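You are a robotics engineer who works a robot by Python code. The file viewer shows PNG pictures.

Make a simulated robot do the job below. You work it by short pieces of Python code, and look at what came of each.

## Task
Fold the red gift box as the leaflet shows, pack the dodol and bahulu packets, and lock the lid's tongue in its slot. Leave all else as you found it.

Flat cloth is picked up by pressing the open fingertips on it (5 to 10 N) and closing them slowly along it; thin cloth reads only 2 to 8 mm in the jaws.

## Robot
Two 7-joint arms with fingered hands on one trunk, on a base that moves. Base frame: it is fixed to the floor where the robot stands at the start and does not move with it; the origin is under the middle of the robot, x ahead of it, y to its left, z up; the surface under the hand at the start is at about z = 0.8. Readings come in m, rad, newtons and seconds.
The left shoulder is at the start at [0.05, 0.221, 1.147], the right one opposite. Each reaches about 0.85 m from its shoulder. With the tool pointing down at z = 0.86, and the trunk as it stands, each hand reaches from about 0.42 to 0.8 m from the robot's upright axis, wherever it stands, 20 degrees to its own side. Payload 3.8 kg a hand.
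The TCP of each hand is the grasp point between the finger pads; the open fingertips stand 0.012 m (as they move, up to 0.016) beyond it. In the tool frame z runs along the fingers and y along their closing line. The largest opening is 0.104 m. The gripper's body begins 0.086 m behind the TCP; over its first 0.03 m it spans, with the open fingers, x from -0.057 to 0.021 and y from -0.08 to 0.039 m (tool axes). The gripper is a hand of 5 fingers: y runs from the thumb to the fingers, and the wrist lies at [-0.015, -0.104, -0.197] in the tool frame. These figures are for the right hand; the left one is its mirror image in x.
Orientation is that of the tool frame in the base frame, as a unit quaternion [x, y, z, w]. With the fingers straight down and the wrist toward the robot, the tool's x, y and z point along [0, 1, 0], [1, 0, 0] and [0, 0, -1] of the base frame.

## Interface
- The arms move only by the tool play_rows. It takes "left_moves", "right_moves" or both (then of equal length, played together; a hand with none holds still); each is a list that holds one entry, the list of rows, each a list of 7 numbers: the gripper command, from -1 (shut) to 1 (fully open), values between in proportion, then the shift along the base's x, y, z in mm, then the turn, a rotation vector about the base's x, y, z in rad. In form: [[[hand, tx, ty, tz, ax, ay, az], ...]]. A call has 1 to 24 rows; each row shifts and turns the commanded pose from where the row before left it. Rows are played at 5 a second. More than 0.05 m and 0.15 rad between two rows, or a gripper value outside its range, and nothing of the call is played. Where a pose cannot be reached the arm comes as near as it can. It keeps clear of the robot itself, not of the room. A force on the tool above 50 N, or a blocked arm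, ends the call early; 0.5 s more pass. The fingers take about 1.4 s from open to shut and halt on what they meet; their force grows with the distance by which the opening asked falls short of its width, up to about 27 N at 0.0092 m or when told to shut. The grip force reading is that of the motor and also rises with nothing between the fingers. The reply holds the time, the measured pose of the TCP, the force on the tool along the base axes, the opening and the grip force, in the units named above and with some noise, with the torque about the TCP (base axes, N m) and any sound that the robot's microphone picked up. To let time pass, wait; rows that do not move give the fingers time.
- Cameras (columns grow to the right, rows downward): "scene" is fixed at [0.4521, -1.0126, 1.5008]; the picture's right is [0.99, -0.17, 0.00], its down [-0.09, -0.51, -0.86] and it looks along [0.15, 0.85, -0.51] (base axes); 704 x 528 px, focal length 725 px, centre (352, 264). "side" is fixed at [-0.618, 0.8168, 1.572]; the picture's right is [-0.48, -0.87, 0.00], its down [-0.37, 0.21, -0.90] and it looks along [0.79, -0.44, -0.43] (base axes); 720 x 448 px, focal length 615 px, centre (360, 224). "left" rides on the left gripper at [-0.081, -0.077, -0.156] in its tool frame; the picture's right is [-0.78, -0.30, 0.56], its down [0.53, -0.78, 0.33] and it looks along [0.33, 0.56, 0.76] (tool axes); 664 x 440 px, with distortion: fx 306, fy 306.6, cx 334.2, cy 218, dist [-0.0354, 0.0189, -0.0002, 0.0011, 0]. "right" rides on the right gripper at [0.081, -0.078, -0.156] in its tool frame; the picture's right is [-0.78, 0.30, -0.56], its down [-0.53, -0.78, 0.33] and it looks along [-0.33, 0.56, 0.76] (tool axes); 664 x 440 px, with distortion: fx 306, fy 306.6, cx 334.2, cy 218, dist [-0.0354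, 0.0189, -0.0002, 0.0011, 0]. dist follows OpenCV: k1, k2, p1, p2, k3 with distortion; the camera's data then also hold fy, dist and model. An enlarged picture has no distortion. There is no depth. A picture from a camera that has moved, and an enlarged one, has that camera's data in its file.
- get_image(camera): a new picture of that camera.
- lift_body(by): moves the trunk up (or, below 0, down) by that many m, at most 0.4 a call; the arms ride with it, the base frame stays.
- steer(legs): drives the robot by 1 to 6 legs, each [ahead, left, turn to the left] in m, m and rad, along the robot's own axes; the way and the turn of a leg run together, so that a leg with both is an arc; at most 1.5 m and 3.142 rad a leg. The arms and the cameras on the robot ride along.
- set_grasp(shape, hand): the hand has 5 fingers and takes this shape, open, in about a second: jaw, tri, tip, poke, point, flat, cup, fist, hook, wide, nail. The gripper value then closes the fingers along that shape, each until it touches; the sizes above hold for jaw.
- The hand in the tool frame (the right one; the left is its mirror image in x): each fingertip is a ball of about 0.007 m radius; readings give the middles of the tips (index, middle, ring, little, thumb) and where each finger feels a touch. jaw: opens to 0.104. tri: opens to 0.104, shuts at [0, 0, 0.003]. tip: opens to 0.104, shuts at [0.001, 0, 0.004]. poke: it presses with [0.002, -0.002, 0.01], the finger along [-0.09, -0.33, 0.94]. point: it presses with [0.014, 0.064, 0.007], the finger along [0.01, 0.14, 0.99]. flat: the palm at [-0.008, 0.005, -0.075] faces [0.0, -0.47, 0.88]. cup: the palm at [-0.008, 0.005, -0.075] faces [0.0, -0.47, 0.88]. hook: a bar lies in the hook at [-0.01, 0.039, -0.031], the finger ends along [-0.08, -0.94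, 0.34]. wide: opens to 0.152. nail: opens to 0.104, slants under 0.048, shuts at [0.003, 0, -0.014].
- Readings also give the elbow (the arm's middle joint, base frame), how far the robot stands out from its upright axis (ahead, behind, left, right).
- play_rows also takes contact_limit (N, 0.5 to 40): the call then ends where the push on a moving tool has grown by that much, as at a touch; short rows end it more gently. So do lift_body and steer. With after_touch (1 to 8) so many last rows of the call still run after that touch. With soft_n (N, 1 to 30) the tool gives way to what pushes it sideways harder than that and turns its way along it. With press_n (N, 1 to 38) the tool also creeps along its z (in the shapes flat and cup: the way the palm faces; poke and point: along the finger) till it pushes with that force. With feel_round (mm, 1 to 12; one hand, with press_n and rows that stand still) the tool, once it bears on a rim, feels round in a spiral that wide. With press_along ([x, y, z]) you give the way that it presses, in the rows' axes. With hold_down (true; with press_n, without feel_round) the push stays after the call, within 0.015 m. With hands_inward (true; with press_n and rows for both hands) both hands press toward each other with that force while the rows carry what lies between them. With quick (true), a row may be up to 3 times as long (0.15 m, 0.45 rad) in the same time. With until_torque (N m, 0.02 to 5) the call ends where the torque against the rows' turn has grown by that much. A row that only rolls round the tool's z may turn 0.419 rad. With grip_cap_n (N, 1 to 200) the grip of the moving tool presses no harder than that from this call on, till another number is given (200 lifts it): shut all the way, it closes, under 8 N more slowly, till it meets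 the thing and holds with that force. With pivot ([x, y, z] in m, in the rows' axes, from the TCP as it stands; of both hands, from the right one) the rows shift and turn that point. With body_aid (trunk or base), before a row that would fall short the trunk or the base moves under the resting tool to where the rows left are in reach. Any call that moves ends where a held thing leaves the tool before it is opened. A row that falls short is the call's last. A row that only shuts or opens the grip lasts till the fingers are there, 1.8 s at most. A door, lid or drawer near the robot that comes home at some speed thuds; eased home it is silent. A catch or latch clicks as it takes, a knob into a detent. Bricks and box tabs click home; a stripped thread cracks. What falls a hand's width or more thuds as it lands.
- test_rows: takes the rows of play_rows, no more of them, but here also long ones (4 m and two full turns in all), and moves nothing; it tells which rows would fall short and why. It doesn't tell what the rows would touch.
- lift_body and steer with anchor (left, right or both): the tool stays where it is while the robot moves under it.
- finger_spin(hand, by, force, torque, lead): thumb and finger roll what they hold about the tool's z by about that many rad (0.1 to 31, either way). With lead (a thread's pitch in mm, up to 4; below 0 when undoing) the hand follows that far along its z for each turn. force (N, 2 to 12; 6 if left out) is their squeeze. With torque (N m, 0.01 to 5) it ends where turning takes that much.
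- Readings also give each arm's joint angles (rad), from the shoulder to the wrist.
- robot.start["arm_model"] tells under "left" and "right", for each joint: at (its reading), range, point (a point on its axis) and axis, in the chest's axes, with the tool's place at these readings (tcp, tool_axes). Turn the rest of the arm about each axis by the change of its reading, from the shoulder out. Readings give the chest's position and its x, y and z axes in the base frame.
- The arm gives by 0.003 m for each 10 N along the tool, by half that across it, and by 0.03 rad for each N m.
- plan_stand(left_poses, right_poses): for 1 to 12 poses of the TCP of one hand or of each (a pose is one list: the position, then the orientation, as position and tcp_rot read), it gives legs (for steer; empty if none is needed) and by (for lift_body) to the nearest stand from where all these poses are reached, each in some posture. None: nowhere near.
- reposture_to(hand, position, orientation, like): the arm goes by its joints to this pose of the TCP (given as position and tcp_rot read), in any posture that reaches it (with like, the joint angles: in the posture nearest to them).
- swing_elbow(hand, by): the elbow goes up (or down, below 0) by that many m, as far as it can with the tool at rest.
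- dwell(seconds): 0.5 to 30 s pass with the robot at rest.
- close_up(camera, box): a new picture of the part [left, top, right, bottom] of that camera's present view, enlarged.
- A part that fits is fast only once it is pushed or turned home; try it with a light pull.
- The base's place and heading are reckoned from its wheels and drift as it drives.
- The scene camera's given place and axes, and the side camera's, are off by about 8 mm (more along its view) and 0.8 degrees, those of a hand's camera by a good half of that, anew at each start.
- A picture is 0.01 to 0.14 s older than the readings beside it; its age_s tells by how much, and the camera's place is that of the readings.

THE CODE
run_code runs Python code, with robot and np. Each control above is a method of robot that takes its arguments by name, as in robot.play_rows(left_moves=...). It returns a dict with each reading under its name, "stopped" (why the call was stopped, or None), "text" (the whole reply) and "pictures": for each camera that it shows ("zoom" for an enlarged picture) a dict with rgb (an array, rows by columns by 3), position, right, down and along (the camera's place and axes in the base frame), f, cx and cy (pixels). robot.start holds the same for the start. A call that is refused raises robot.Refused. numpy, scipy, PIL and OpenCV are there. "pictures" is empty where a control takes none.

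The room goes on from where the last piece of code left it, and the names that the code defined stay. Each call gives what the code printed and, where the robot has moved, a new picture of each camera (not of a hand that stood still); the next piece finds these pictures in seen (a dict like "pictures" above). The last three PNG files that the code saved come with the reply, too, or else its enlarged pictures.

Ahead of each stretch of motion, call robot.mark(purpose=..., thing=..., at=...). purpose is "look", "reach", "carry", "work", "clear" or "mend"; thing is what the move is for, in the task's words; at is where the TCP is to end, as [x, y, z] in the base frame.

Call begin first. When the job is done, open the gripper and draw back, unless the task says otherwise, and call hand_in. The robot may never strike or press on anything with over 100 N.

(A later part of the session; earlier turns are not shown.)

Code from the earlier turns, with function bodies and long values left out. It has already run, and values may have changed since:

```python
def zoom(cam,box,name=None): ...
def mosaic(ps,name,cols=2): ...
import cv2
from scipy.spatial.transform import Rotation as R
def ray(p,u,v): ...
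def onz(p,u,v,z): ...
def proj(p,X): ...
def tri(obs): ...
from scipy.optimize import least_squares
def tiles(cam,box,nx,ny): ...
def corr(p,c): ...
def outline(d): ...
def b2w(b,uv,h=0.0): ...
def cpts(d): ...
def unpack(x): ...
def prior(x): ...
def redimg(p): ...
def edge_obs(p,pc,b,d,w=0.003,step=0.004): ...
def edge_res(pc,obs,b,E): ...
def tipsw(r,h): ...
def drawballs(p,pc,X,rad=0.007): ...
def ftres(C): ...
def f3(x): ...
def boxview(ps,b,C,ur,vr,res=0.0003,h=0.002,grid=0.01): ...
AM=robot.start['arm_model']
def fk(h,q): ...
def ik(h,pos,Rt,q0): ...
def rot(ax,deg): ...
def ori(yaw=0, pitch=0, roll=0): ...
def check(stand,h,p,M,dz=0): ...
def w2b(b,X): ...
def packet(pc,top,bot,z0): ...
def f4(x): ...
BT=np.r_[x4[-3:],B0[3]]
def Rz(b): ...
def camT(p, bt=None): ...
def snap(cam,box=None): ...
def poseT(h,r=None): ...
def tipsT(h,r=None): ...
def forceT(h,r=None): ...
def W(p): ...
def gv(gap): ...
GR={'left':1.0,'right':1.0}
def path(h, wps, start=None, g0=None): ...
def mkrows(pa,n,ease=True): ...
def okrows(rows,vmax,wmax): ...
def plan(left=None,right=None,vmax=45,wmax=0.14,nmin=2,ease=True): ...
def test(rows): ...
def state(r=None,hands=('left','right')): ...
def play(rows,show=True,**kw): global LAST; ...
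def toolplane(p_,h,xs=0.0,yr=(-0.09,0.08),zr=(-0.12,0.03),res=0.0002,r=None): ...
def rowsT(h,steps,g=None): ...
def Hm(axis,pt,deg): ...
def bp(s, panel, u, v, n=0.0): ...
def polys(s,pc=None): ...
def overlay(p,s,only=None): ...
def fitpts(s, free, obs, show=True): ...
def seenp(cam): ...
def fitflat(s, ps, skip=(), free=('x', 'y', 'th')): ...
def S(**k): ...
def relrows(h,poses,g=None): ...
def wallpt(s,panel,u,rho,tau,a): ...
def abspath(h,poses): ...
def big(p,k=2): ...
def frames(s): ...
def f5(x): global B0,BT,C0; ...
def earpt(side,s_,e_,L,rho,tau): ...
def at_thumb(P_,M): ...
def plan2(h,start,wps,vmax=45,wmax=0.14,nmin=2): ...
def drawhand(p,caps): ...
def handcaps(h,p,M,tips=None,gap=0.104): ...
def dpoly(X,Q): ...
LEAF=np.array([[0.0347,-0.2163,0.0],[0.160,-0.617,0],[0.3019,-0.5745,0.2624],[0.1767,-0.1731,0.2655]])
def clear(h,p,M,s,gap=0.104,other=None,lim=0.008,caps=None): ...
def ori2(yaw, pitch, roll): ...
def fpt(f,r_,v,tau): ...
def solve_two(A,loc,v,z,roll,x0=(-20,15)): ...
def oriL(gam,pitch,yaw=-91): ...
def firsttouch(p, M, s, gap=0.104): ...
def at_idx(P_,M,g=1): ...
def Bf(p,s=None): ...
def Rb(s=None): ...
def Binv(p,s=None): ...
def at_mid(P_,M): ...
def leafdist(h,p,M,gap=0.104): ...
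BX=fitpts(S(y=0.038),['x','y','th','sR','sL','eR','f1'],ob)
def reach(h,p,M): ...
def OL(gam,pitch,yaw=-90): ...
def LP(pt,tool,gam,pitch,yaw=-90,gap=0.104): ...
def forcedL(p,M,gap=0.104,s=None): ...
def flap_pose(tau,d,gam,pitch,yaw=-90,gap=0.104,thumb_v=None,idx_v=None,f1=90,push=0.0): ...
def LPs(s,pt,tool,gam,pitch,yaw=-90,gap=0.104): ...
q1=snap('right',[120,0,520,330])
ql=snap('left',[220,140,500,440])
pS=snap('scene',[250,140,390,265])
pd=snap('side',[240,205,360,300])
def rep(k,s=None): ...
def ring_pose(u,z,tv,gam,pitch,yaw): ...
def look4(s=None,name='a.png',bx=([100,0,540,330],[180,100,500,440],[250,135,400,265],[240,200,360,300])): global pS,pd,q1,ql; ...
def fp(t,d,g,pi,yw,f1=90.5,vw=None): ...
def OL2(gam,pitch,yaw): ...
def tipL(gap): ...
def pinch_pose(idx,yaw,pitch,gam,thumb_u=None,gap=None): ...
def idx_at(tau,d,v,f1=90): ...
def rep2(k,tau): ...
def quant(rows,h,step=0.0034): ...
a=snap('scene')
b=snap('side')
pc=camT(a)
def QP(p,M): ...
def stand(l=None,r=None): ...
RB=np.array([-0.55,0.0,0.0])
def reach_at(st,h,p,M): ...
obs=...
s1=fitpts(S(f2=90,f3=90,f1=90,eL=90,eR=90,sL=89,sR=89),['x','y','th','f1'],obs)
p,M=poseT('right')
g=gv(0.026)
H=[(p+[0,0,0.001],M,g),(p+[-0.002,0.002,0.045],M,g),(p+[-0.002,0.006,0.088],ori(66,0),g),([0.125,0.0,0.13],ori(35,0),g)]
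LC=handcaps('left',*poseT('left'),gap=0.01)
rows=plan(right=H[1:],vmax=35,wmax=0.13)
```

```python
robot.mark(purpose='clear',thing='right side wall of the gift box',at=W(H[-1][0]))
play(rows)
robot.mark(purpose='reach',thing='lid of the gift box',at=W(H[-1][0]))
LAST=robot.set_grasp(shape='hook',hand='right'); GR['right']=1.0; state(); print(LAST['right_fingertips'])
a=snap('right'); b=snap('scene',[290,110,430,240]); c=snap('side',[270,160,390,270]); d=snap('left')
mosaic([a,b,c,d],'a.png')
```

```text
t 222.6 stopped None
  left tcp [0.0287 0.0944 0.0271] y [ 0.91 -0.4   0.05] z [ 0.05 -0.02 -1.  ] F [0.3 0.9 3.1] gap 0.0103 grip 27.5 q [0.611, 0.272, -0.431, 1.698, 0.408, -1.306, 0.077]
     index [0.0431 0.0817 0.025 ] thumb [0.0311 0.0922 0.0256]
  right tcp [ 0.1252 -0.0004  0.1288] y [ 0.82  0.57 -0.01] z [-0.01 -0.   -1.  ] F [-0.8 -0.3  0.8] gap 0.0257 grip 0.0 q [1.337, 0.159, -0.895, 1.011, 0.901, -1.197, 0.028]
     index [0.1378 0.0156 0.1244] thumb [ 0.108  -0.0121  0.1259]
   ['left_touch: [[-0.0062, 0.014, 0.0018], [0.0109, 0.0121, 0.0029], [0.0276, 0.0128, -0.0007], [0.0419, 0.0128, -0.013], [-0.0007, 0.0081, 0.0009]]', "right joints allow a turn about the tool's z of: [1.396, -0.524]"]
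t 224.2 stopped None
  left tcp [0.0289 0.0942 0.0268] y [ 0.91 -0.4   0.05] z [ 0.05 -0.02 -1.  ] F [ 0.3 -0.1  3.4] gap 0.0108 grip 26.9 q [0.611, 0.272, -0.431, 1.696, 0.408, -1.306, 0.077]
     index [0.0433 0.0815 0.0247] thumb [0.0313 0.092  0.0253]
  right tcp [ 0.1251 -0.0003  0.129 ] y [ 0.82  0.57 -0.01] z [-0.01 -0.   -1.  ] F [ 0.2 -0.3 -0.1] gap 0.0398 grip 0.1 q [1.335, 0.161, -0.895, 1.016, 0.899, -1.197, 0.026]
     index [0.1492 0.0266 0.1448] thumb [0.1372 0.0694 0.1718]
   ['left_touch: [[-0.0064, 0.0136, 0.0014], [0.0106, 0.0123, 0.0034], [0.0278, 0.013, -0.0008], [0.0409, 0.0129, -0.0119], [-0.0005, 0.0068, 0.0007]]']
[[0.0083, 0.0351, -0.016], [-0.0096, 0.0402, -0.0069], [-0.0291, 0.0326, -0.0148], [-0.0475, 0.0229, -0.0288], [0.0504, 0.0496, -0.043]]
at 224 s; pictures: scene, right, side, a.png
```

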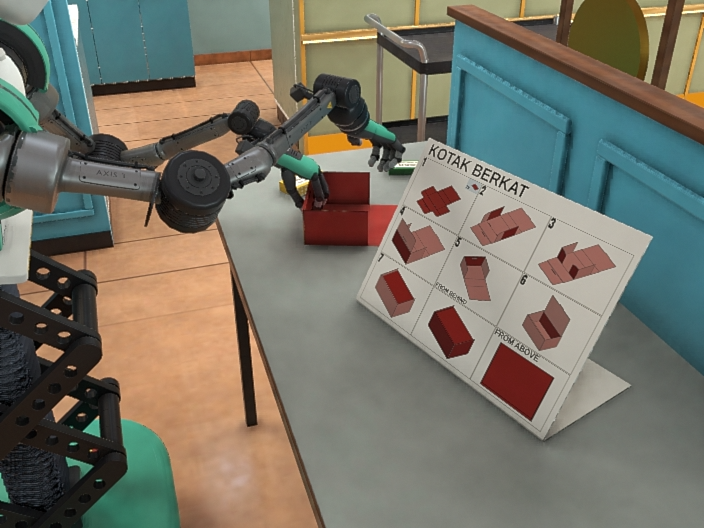

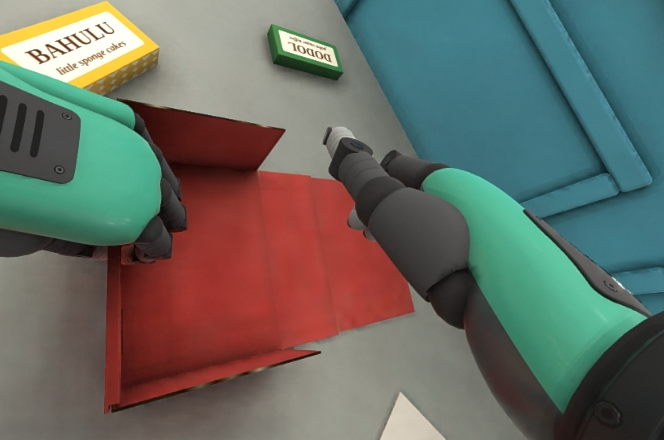

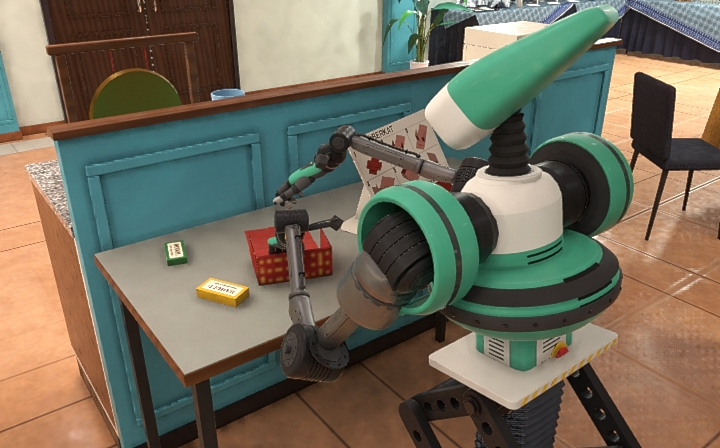

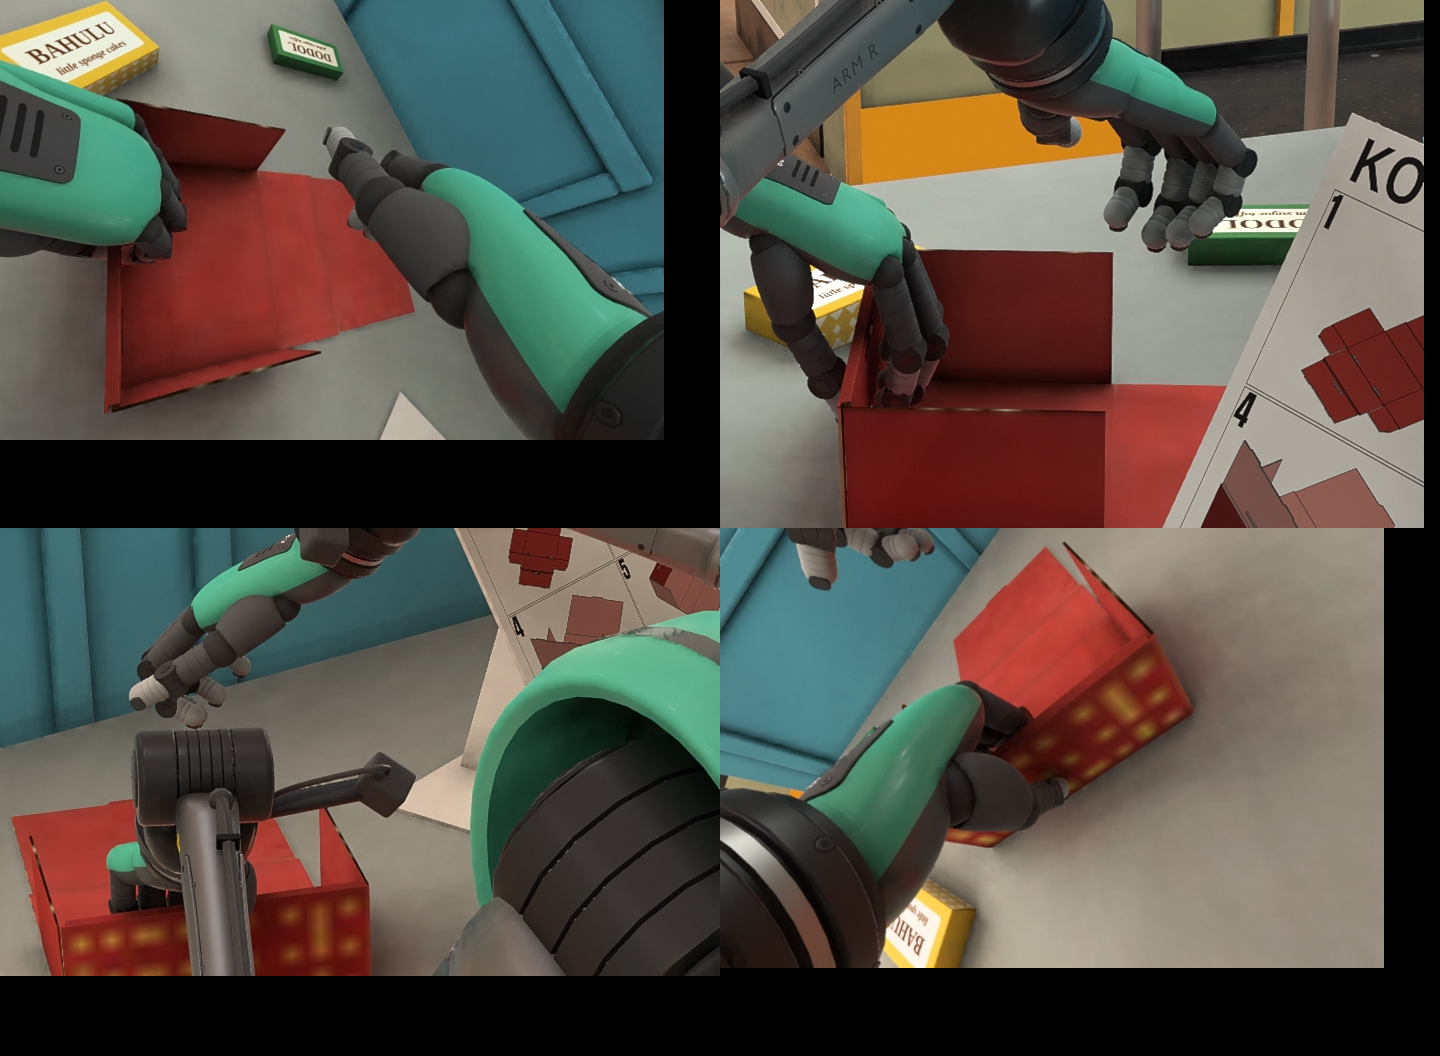

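```python
pre={h:poseT(h) for h in('left','right')}; pre_l=snap('left'); pre_r=snap('right')
psi=-11; dd=rot('z',-psi/2)@[0.198,0.04,0]
robot.mark(purpose='reach',thing='lid of the gift box',at=W(pre['right'][0]))
LAST=robot.steer(legs=[[float(dd[0]),float(dd[1]),float(np.radians(psi))]],anchor='both',contact_limit=15); state()
print([l for l in LAST['text'].split('\n') if l.startswith(('robot x','left_elbow','right_elbow','chest','trunk'))])
print('elbows',[w2b(BT,LAST[h+'_elbow'])[0].round(3) for h in('left','right')])
a=snap('scene'); b=snap('side'); mosaic([a,b,snap('left'),snap('right')],'a.png')
```

```text
t 228.9 stopped None
  left tcp [0.0273 0.0962 0.0254] y [ 0.91 -0.4   0.05] z [ 0.05 -0.03 -1.  ] F [-0.7 -0.2  4.2] gap 0.0107 grip 26.8 q [-0.08, 0.494, -0.36, 2.513, 0.117, -1.433, 0.419]
     index [0.0416 0.0841 0.0246] thumb [0.029  0.0943 0.0243]
  right tcp [0.1234 0.001  0.1274] y [ 0.82  0.57 -0.  ] z [-0. -0. -1.] F [-0.1 -0.3 -0.8] gap 0.0398 grip 0.0 q [1.108, 0.396, -0.993, 1.89, 0.846, -1.405, 0.387]
     index [0.146  0.0282 0.1443] thumb [0.1357 0.0694 0.1686]
   ['left_touch: [[-0.0056, 0.014, 0.0019], [0.0097, 0.0122, 0.0028], [0.027, 0.0104, -0.0008], -, [-0.0003, 0.0074, 0.0021]]']
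['left_elbow: [0.2514, 0.5582, 0.8853]', 'right_elbow: [0.4937, -0.1138, 1.0019]', 'trunk travel left (down, up): [-0.225, 0.231]', 'robot x, y, heading: [0.2196, 0.211, -0.047]', 'chest position: [0.2292, 0.2084, 1.1516]', 'chest axes: [[0.9892, -0.0418, -0.1403], [0.0423, 0.9991, 0.0], [0.1402, -0.0059, 0.9901]]']
elbows [array([-0.271,  0.385,  0.084]), array([-0.132, -0.316,  0.201])]
at 229 s; pictures: scene, side, a.png
```

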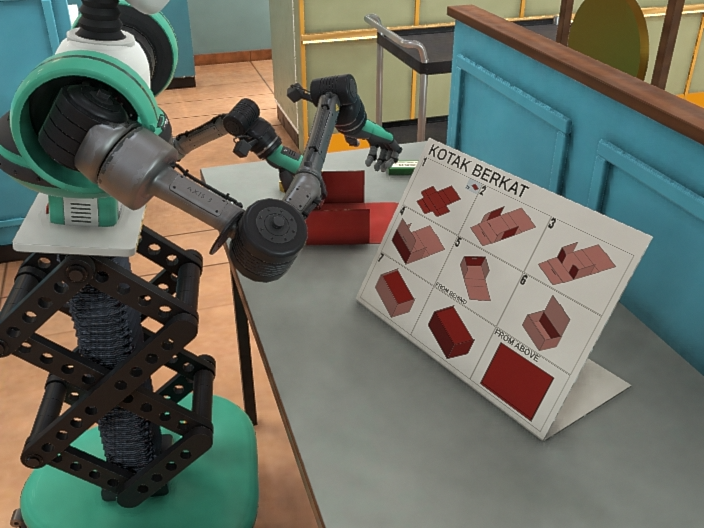

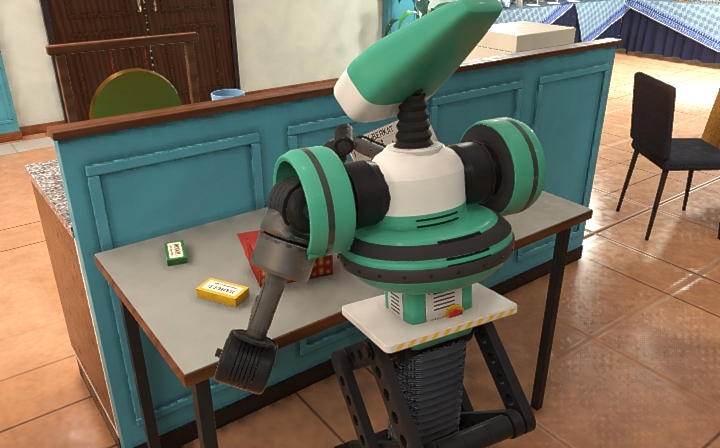

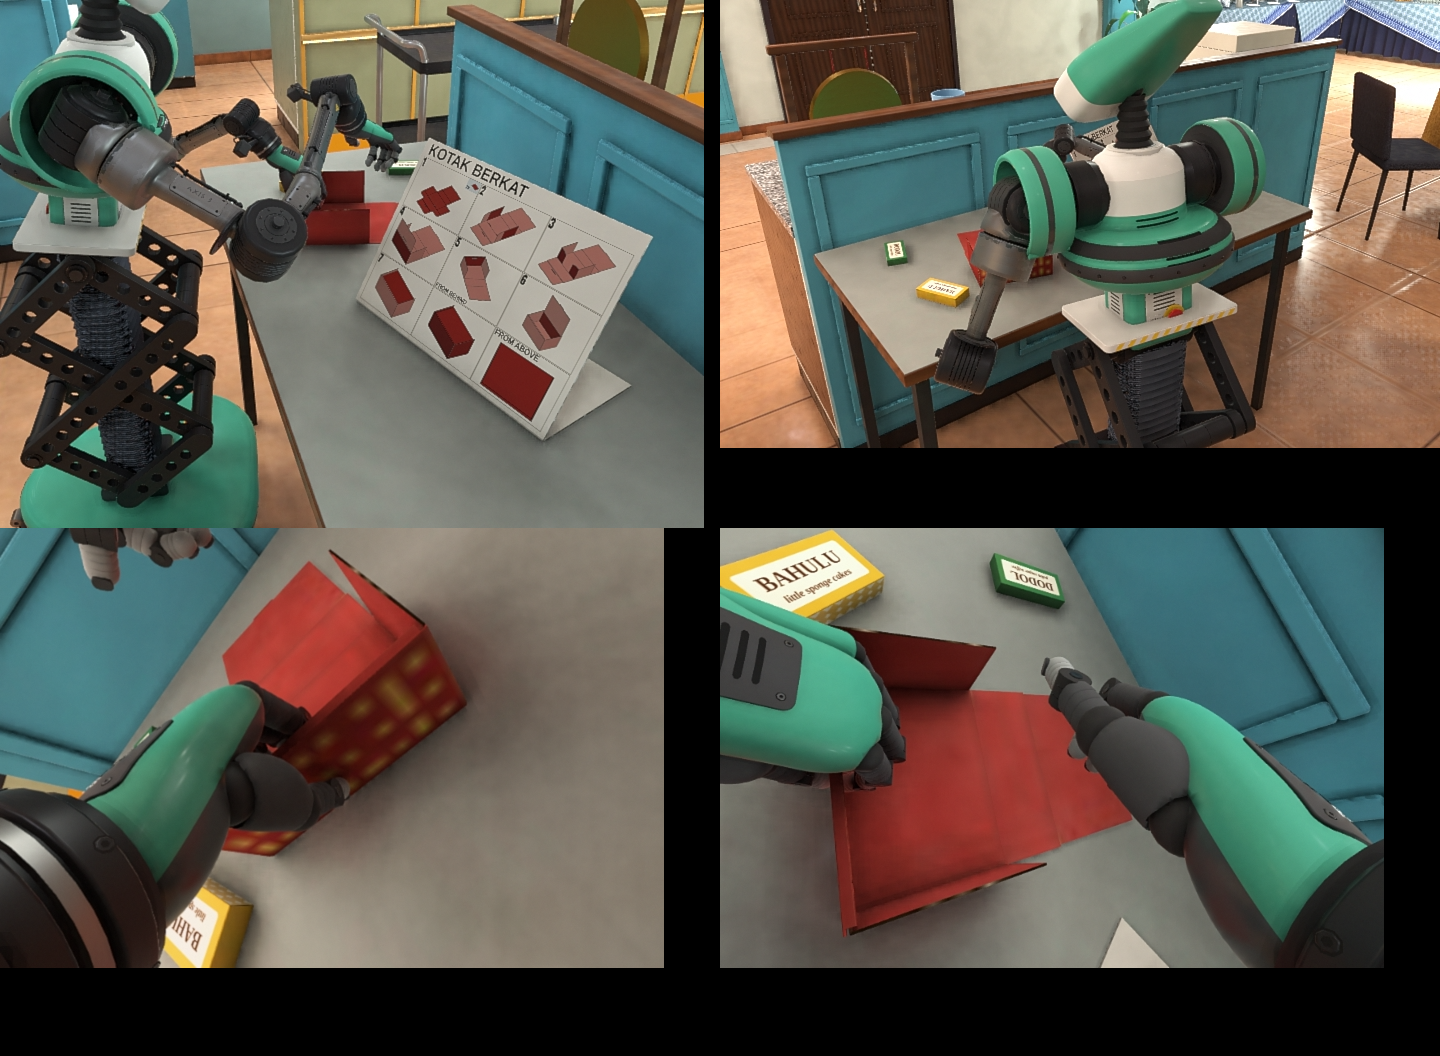

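```python
post_r=snap('right')
g0=cv2.cvtColor(np.asarray(pre_r['rgb']).astype(np.uint8),cv2.COLOR_RGB2GRAY); g1=cv2.cvtColor(np.asarray(post_r['rgb']).astype(np.uint8),cv2.COLOR_RGB2GRAY)
regs=[([[25,45],[105,15],[140,45],[65,82]],0.023),([[280,30],[333,48],[337,67],[283,50]],0.017),([[392,386],[410,386],[410,402],[392,402]],0.001)]
P0=[];Z=[]
for poly,z in regs:
    m=np.zeros(g0.shape,np.uint8); cv2.fillPoly(m,[np.array(poly)],255); f=cv2.goodFeaturesToTrack(g0,12 if z>0.01 else 1,0.05,4,mask=m)
    P0+=list(f[:,0]); Z+=[z]*len(f)
P0=np.array(P0,np.float32); P1,stt,err=cv2.calcOpticalFlowPyrLK(g0,g1,P0.reshape(-1,1,2),None,winSize=(15,15),maxLevel=2); P1=P1[:,0]
X=np.array([onz(camT(pre_r),*p,z) for p,z in zip(P0,Z)])
def f(d):
    return (proj(camT(post_r,None) if 0 else camT(dict(post_r,bt=BT+[d[0],d[1],d[2],0])),X)-P1).ravel()
print(np.abs(f([0,0,0])).mean()); so=least_squares(f,[0,0,0],x_scale=[.001,.001,.003],loss='soft_l1'); print(so.x,np.abs(so.fun).mean(),np.abs(so.fun).max()); print(X[-1])
so4=least_squares(lambda d:(proj(camT(dict(post_r,bt=BT+d)),X)-P1).ravel(),[0,0,0,0],x_scale=[.001,.001,.003,.001],loss='soft_l1'); print(so4.x,np.abs(so4.fun).mean())
```

```text
1.0758896752344618
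[0.0017 0.0012 0.0007] 0.12571712261062318 0.9744323436650575
[ 0.2166 -0.1621  0.001 ]
[0.0018 0.0009 0.0011 0.0003] 0.13025249087025373
at 229 s; pictures: none, as the robot has not moved
```

```python
BT=BT+np.array([*so.x,0]); print(BT)
qr=snap('right'); ql=snap('left')
obs=[(qr,'sR',62.5,-166.2,326,336),(qr,'sL',62.5,166.2,276,119),(qr,'sL',62.5,90.5,249,162),(qr,'lid',250,-87.6,411,292),(ql,'front',-62.5,-91.5,466,177),(ql,'front',-138,-91.5,429,96),(ql,'sR',62.5,-166.2,330,23),(ql,'front',-62.5,91.5,274,327),(ql,'lid',250,87.6,223,128),(ql,'lid',250,-87.6,309,33)]
s1=fitpts(S(th=-20),['x','y','th','sL','sR'],obs); BX.update(s1)
mosaic([overlay(qr,BX),overlay(ql,BX)],'a.png')
pL,ML=poseT('left'); relp=Binv(pL); relM=Rb().T@ML; print(relp,relM.round(2))
def Lhold(x,y,th,lift=0,tilt=0):
    Q=rot('z',th)@rot('y',-tilt); piv=np.array([-0.0635,0,0])
    return (np.array([x,y,lift])+rot('z',th)@piv+Q@(relp-piv),Q@relM,-1)
for k in[(0.085,0.063,0,0,0),(0.10,0.06,0,0,0),(0.10,0.06,0,0.05,6),(0.10,0.06,0,0.03,12),(0.11,0.055,0,0.05,8),(0.11,0.055,0,0.0,18)]:
    p,M,_=Lhold(*k); print(k,p.round(3),reach('left',p,M)[:130].split('\n')[0])
for u in(0.29,0.31,0.33): print(u,reach('right',np.array([u,-0.015,0.02]),ori(20))[:130].split('\n')[0])
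```

```text
[0.5786 0.2196 0.1507 0.8009]
{'x': 0.0908, 'y': 0.0686, 'th': -16.6762, 'sL': 87.4808, 'sR': 88.1075} res mm [-0.6 -0.4 -0.9  0.2 -1.5  1.1  1.9 -0.2  0.9 -0.9 -0.8  1.4 -0.6 -1.4
 -1.   1.1 -2.  -1.3 -0.6 -1.6]
[-0.0702  0.0068  0.0254] [[ 0.12  0.99  0.05]
 [ 0.99 -0.12 -0.01]
 [-0.    0.05 -1.  ]]
(0.085, 0.063, 0, 0, 0) [0.015 0.07  0.025] every row is in reach
(0.1, 0.06, 0, 0, 0) [0.03  0.067 0.025] every row is in reach
(0.1, 0.06, 0, 0.05, 6) [0.027 0.067 0.075] left hand would fall short: row 1 (row 1: joint 4 at its end (1 is at the shoulder); short by 0.056 m and 0.314 rad; the last pose
(0.1, 0.06, 0, 0.03, 12) [0.025 0.067 0.053] left hand would fall short: row 1 (row 1: joint 4 at its end (1 is at the shoulder); short by 0.04 m and 0.367 rad; the last pose 
(0.11, 0.055, 0, 0.05, 8) [0.036 0.062 0.074] left hand would fall short: row 1 (row 1: joint 4 at its end (1 is at the shoulder); short by 0.059 m and 0.314 rad; the last pose
(0.11, 0.055, 0, 0.0, 18) [0.032 0.062 0.022] left hand would fall short: row 1 (row 1: joint 4 at its end (1 is at the shoulder); short by 0.029 m and 0.384 rad; another postu
0.29 every row is in reach
0.31 every row is in reach
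0.33 every row is in reach
at 229 s; pictures: scene, side, a.png
```

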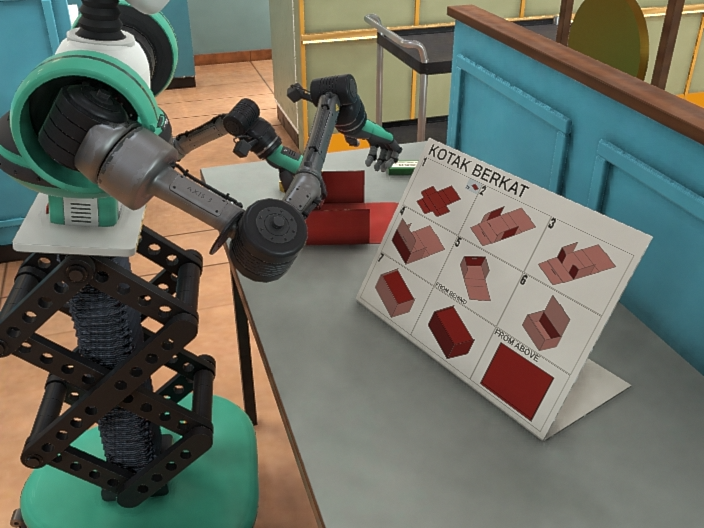

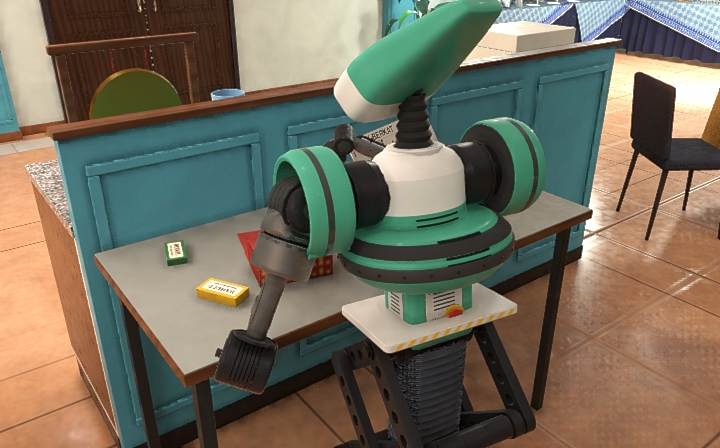

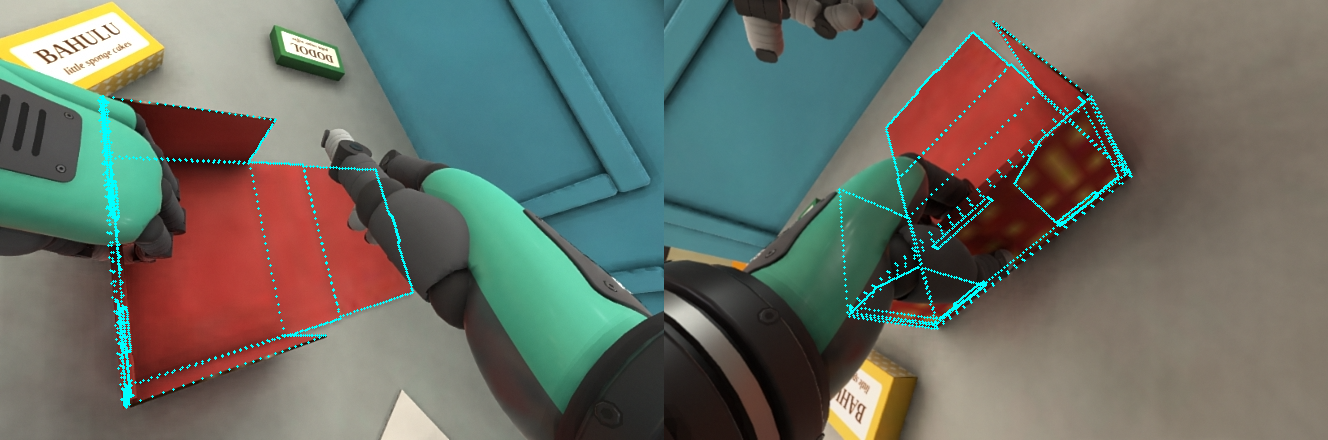

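```python
def short(t):
    import re
    if t.startswith('every'): return 'ok'
    m=re.search(r'row \d+: ([^;]*); short by ([\d.]+) m and ([\d.]+) rad',t); return (m.group(1)[:22],m.group(2),m.group(3)) if m else t[:120]
for k in[(0.13,0.05,0,0.05,3),(0.14,0.05,0,0.05,6),(0.15,0.05,0,0.05,6),(0.14,0.05,8,0.05,6),(0.13,0.04,8,0.04,6),(0.13,0.04,8,0.0,14),(0.14,0.04,8,0.0,16),(0.15,0.05,5,0.03,10),(0.16,0.05,5,0.04,8)]:
    p,M,_=Lhold(*k); s=S(x=k[0],y=k[1],th=k[2]); tip=Bf([0.238,-0.045,0.05],s); MR=ori(k[2]+20); pr=tip-MR@[0.0083,0.0351,-0.016]
    print(k,short(reach('left',p,M)),'R',pr.round(3),short(reach('right',pr,MR)),leafdist('right',pr,MR))
```

```text
(0.13, 0.05, 0, 0.05, 3) ok R [ 0.338 -0.015  0.034] ok ('wrist', 93)
(0.14, 0.05, 0, 0.05, 6) ok R [ 0.348 -0.015  0.034] ('the arm is stretched', '0.008', '0.0') ('wrist', 98)
(0.15, 0.05, 0, 0.05, 6) ok R [ 0.358 -0.015  0.034] ('the arm is stretched', '0.019', '0.017') ('wrist', 104)
(0.14, 0.05, 8, 0.05, 6) ok R [0.355 0.015 0.034] ('the arm is stretched', '0.027', '0.017') ('wrist', 120)
(0.13, 0.04, 8, 0.04, 6) ok R [0.345 0.005 0.034] ('the arm is stretched', '0.014', '0.0') ('wrist', 107)
(0.13, 0.04, 8, 0.0, 14) ok R [0.345 0.005 0.034] ('the arm is stretched', '0.014', '0.0') ('wrist', 107)
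(0.14, 0.04, 8, 0.0, 16) ok R [0.355 0.005 0.034] ('the arm is stretched', '0.025', '0.017') ('wrist', 113)
(0.15, 0.05, 5, 0.03, 10) ok R [0.363 0.004 0.034] ('the arm is stretched', '0.03', '0.017') ('wrist', 118)
(0.16, 0.05, 5, 0.04, 8) ok R [0.373 0.004 0.034] ('the arm is stretched', '0.04', '0.017') ('wrist', 125)
at 229 s; pictures: scene, side
```

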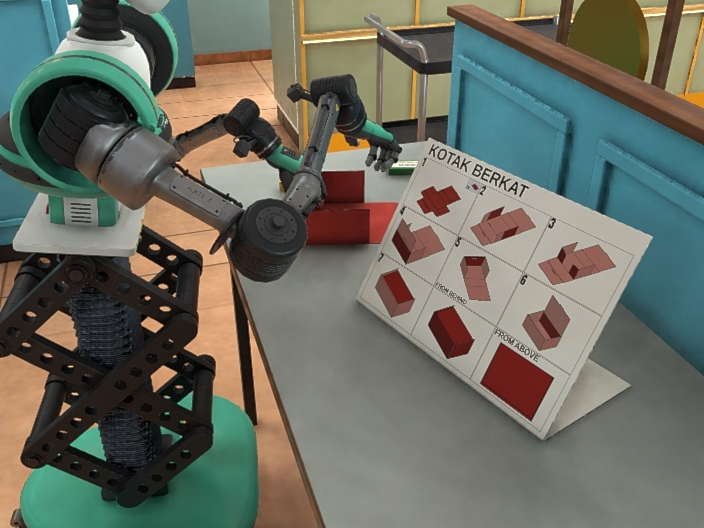

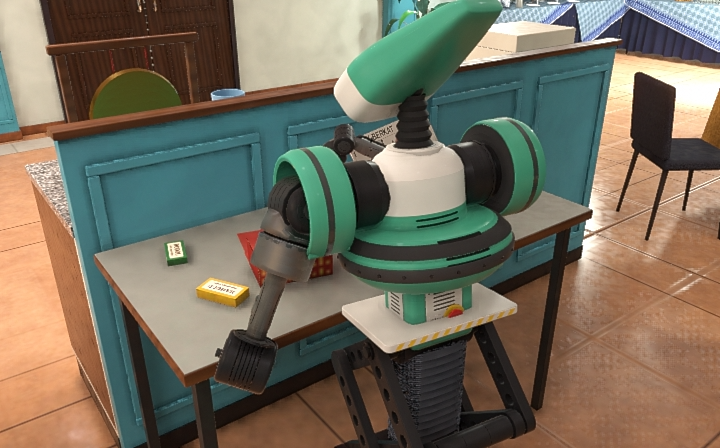

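```python
HK=np.array([0.0083,0.0351,-0.016])
def shoulder(h):
    cp=np.array(LAST['chest position']); ax=np.array(LAST['chest axes']).T; return w2b(BT,cp+ax@np.array(AM[h]['point'][1]))[0]
def wristp(h,p,M): return p+M@np.array([-0.015 if h=='right' else 0.015,-0.104,-0.197])
def elbowp(h,p,M,sw):
    s=shoulder(h); w=wristp(h,p,M); d=np.linalg.norm(w-s); e=(w-s)/d; a,b=0.294,0.329; x=(a*a-b*b+d*d)/(2*d); r=np.sqrt(max(a*a-x*x,0))
    dn=np.array([0,0,-1.0]); dn-=dn@e*e; dn/=np.linalg.norm(dn); out=np.cross(dn,e)*(1 if h=='right' else -1)
    return s+e*x+r*(np.cos(np.radians(sw))*dn+np.sin(np.radians(sw))*out),w
for h in('left','right'):
    el=w2b(BT,LAST[h+'_elbow'])[0]; p,M=poseT(h); sw=min(range(-90,120),key=lambda a:np.linalg.norm(elbowp(h,p,M,a)[0]-el)); print(h,shoulder(h).round(3),sw,np.linalg.norm(elbowp(h,p,M,sw)[0]-el).round(3),np.linalg.norm(wristp(h,p,M)-shoulder(h)).round(3))
def foreleaf(p,M,sws=(50,65,80)):
    out=[]
    for sw in sws:
        e,w=elbowp('right',p,M,sw); X=np.linspace(e,w,30); rr=np.r_[[0.07]*5,[0.04]*21,[0.055]*4]; out.append(int((dpoly(X,LEAF)-rr).min()*1000))
    return out
for k in[(0.115,0.05,0,0.04,4),(0.12,0.05,0,0.045,4),(0.12,0.045,0,0.05,4),(0.125,0.045,0,0.05,6)]:
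    p,M,_=Lhold(*k); print(k,short(reach('left',p,M)),np.linalg.norm(wristp('left',p,M)-shoulder('left')).round(3))
for tipu,z in((0.2,0.14),(0.26,0.13),(0.32,0.12),(0.385,0.08),(0.385,0.04)):
    MR=ori(20,10); pr=np.array([tipu,0.005,z])-MR@HK; print(tipu,short(reach('right',pr,MR)),foreleaf(pr,MR))
```

```text
left [-0.266  0.251  0.345] 24 0.004 0.251
right [-0.351 -0.183  0.345] 54 0.002 0.412
(0.115, 0.05, 0, 0.04, 4) ok 0.265
(0.12, 0.05, 0, 0.045, 4) ok 0.267
(0.12, 0.045, 0, 0.05, 4) ok 0.269
(0.125, 0.045, 0, 0.05, 6) ok 0.269
0.2 ok [104, 103, 104]
0.26 ok [61, 60, 60]
0.32 ok [32, 30, 29]
0.385 ok [31, 28, 26]
0.385 ok [36, 33, 32]
at 229 s; pictures: scene, side
```

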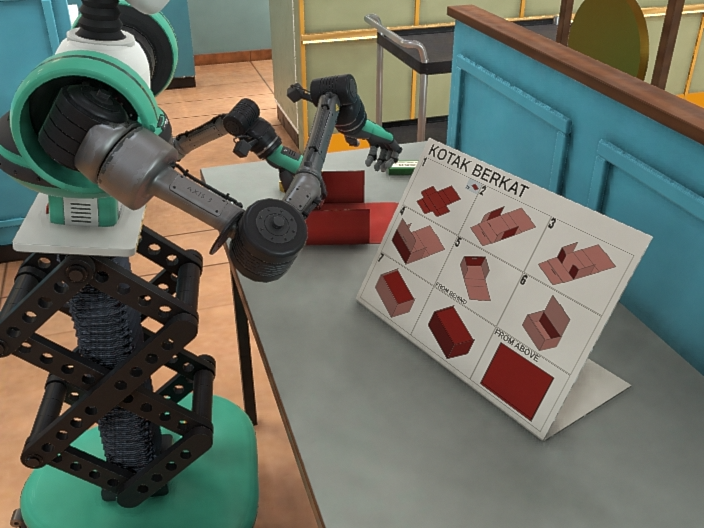

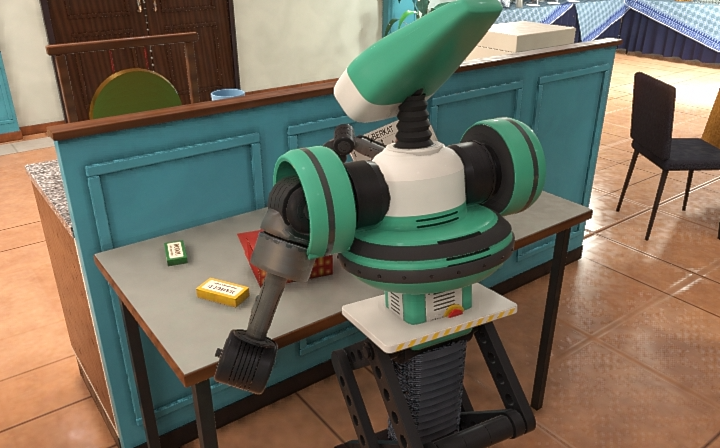

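```python
Lw=[Lhold(0.108,0.064,-8,0.012,1),Lhold(0.12,0.06,1,0.045,4)]
MR=ori(15,10); Rw=[(np.array([0.29,0.018,0.14])-ori(22,6)@HK,ori(22,6),1),(np.array([0.392,0.012,0.108])-MR@HK,MR,1)]
print([foreleaf(k[0],k[1]) for k in Rw])
rows=plan(left=Lw,right=Rw,vmax=38,wmax=0.1); test(rows)
```

```text
[[52, 51, 51], [47, 44, 43]]
9 rows: every row is in reach
left fingertips at the last pose, as now bent (base frame): [[0.634, 0.288, 0.873], [0.633, 0.303, 0.872], [0.63, 0.32, 0.875], [0.63, 0.336, 0.887], [0.618, 0.291, 0.872]]
right fingertips at the last pose, as now bent (base frame): [[0.964, 0.292, 0.911], [0.975, 0.276, 0.904], [0.976, 0.257, 0.908], [0.972, 0.235, 0.921], [0.957, 0.333, 0.938]]
at 229 s; pictures: scene, side
```

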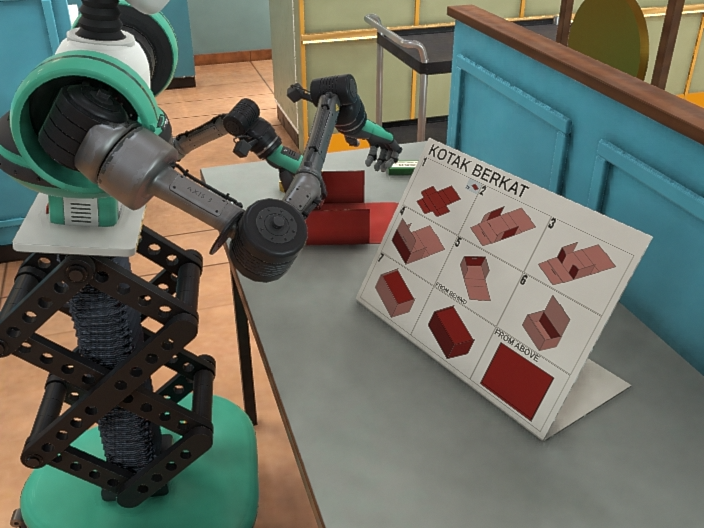

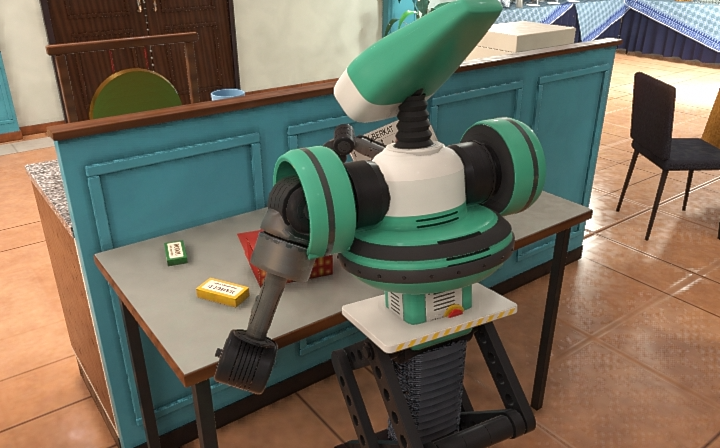

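```python
robot.mark(purpose='reach',thing='lid of the gift box',at=W(Rw[-1][0]))
play(rows)
qr=snap('right'); ql=snap('left'); pS=snap('scene',[270,100,440,260]); pd=snap('side',[190,170,350,290])
s0=S(x=0.12,y=0.06,th=1,z=0.049,ry=-4)
mosaic([qr,ql,pS,pd],'a.png'); mosaic([overlay(x,s0) for x in(qr,ql,pS,pd)],'b.png')
```

```text
t 231.8 stopped None
  left tcp [0.0469 0.0667 0.0712] y [ 0.99 -0.11  0.12] z [ 0.12 -0.01 -0.99] F [-0.1 -0.3 -0.5] gap 0.0099 grip 26.8 q [0.117, 0.269, -0.56, 2.477, -0.271, -1.707, 0.606]
     index [0.0642 0.0594 0.0714] thumb [0.0491 0.0654 0.0702]
  right tcp [ 0.3646 -0.0047  0.086 ] y [0.95 0.26 0.18] z [ 0.17  0.05 -0.98] F [ 0.3  0.4 -0.5] gap 0.0398 grip 0.0 q [1.361, -0.113, -1.009, 0.661, 0.693, -0.826, 0.267]
     index [0.3917 0.0122 0.1087] thumb [0.3917 0.0533 0.1354]
   ['left_touch: [[-0.0058, 0.0141, 0.002], [0.0089, 0.0119, 0.0025], [0.026, 0.0107, -0.0021], -, [-0.0014, 0.0073, 0.0029]]', "left joints allow a turn about the tool's z of: [4.538, -0.873]", "right joints allow a turn about the tool's z of: [0.698, -0.349]"]
at 232 s; pictures: scene, right, left, side, a.png, b.png
```

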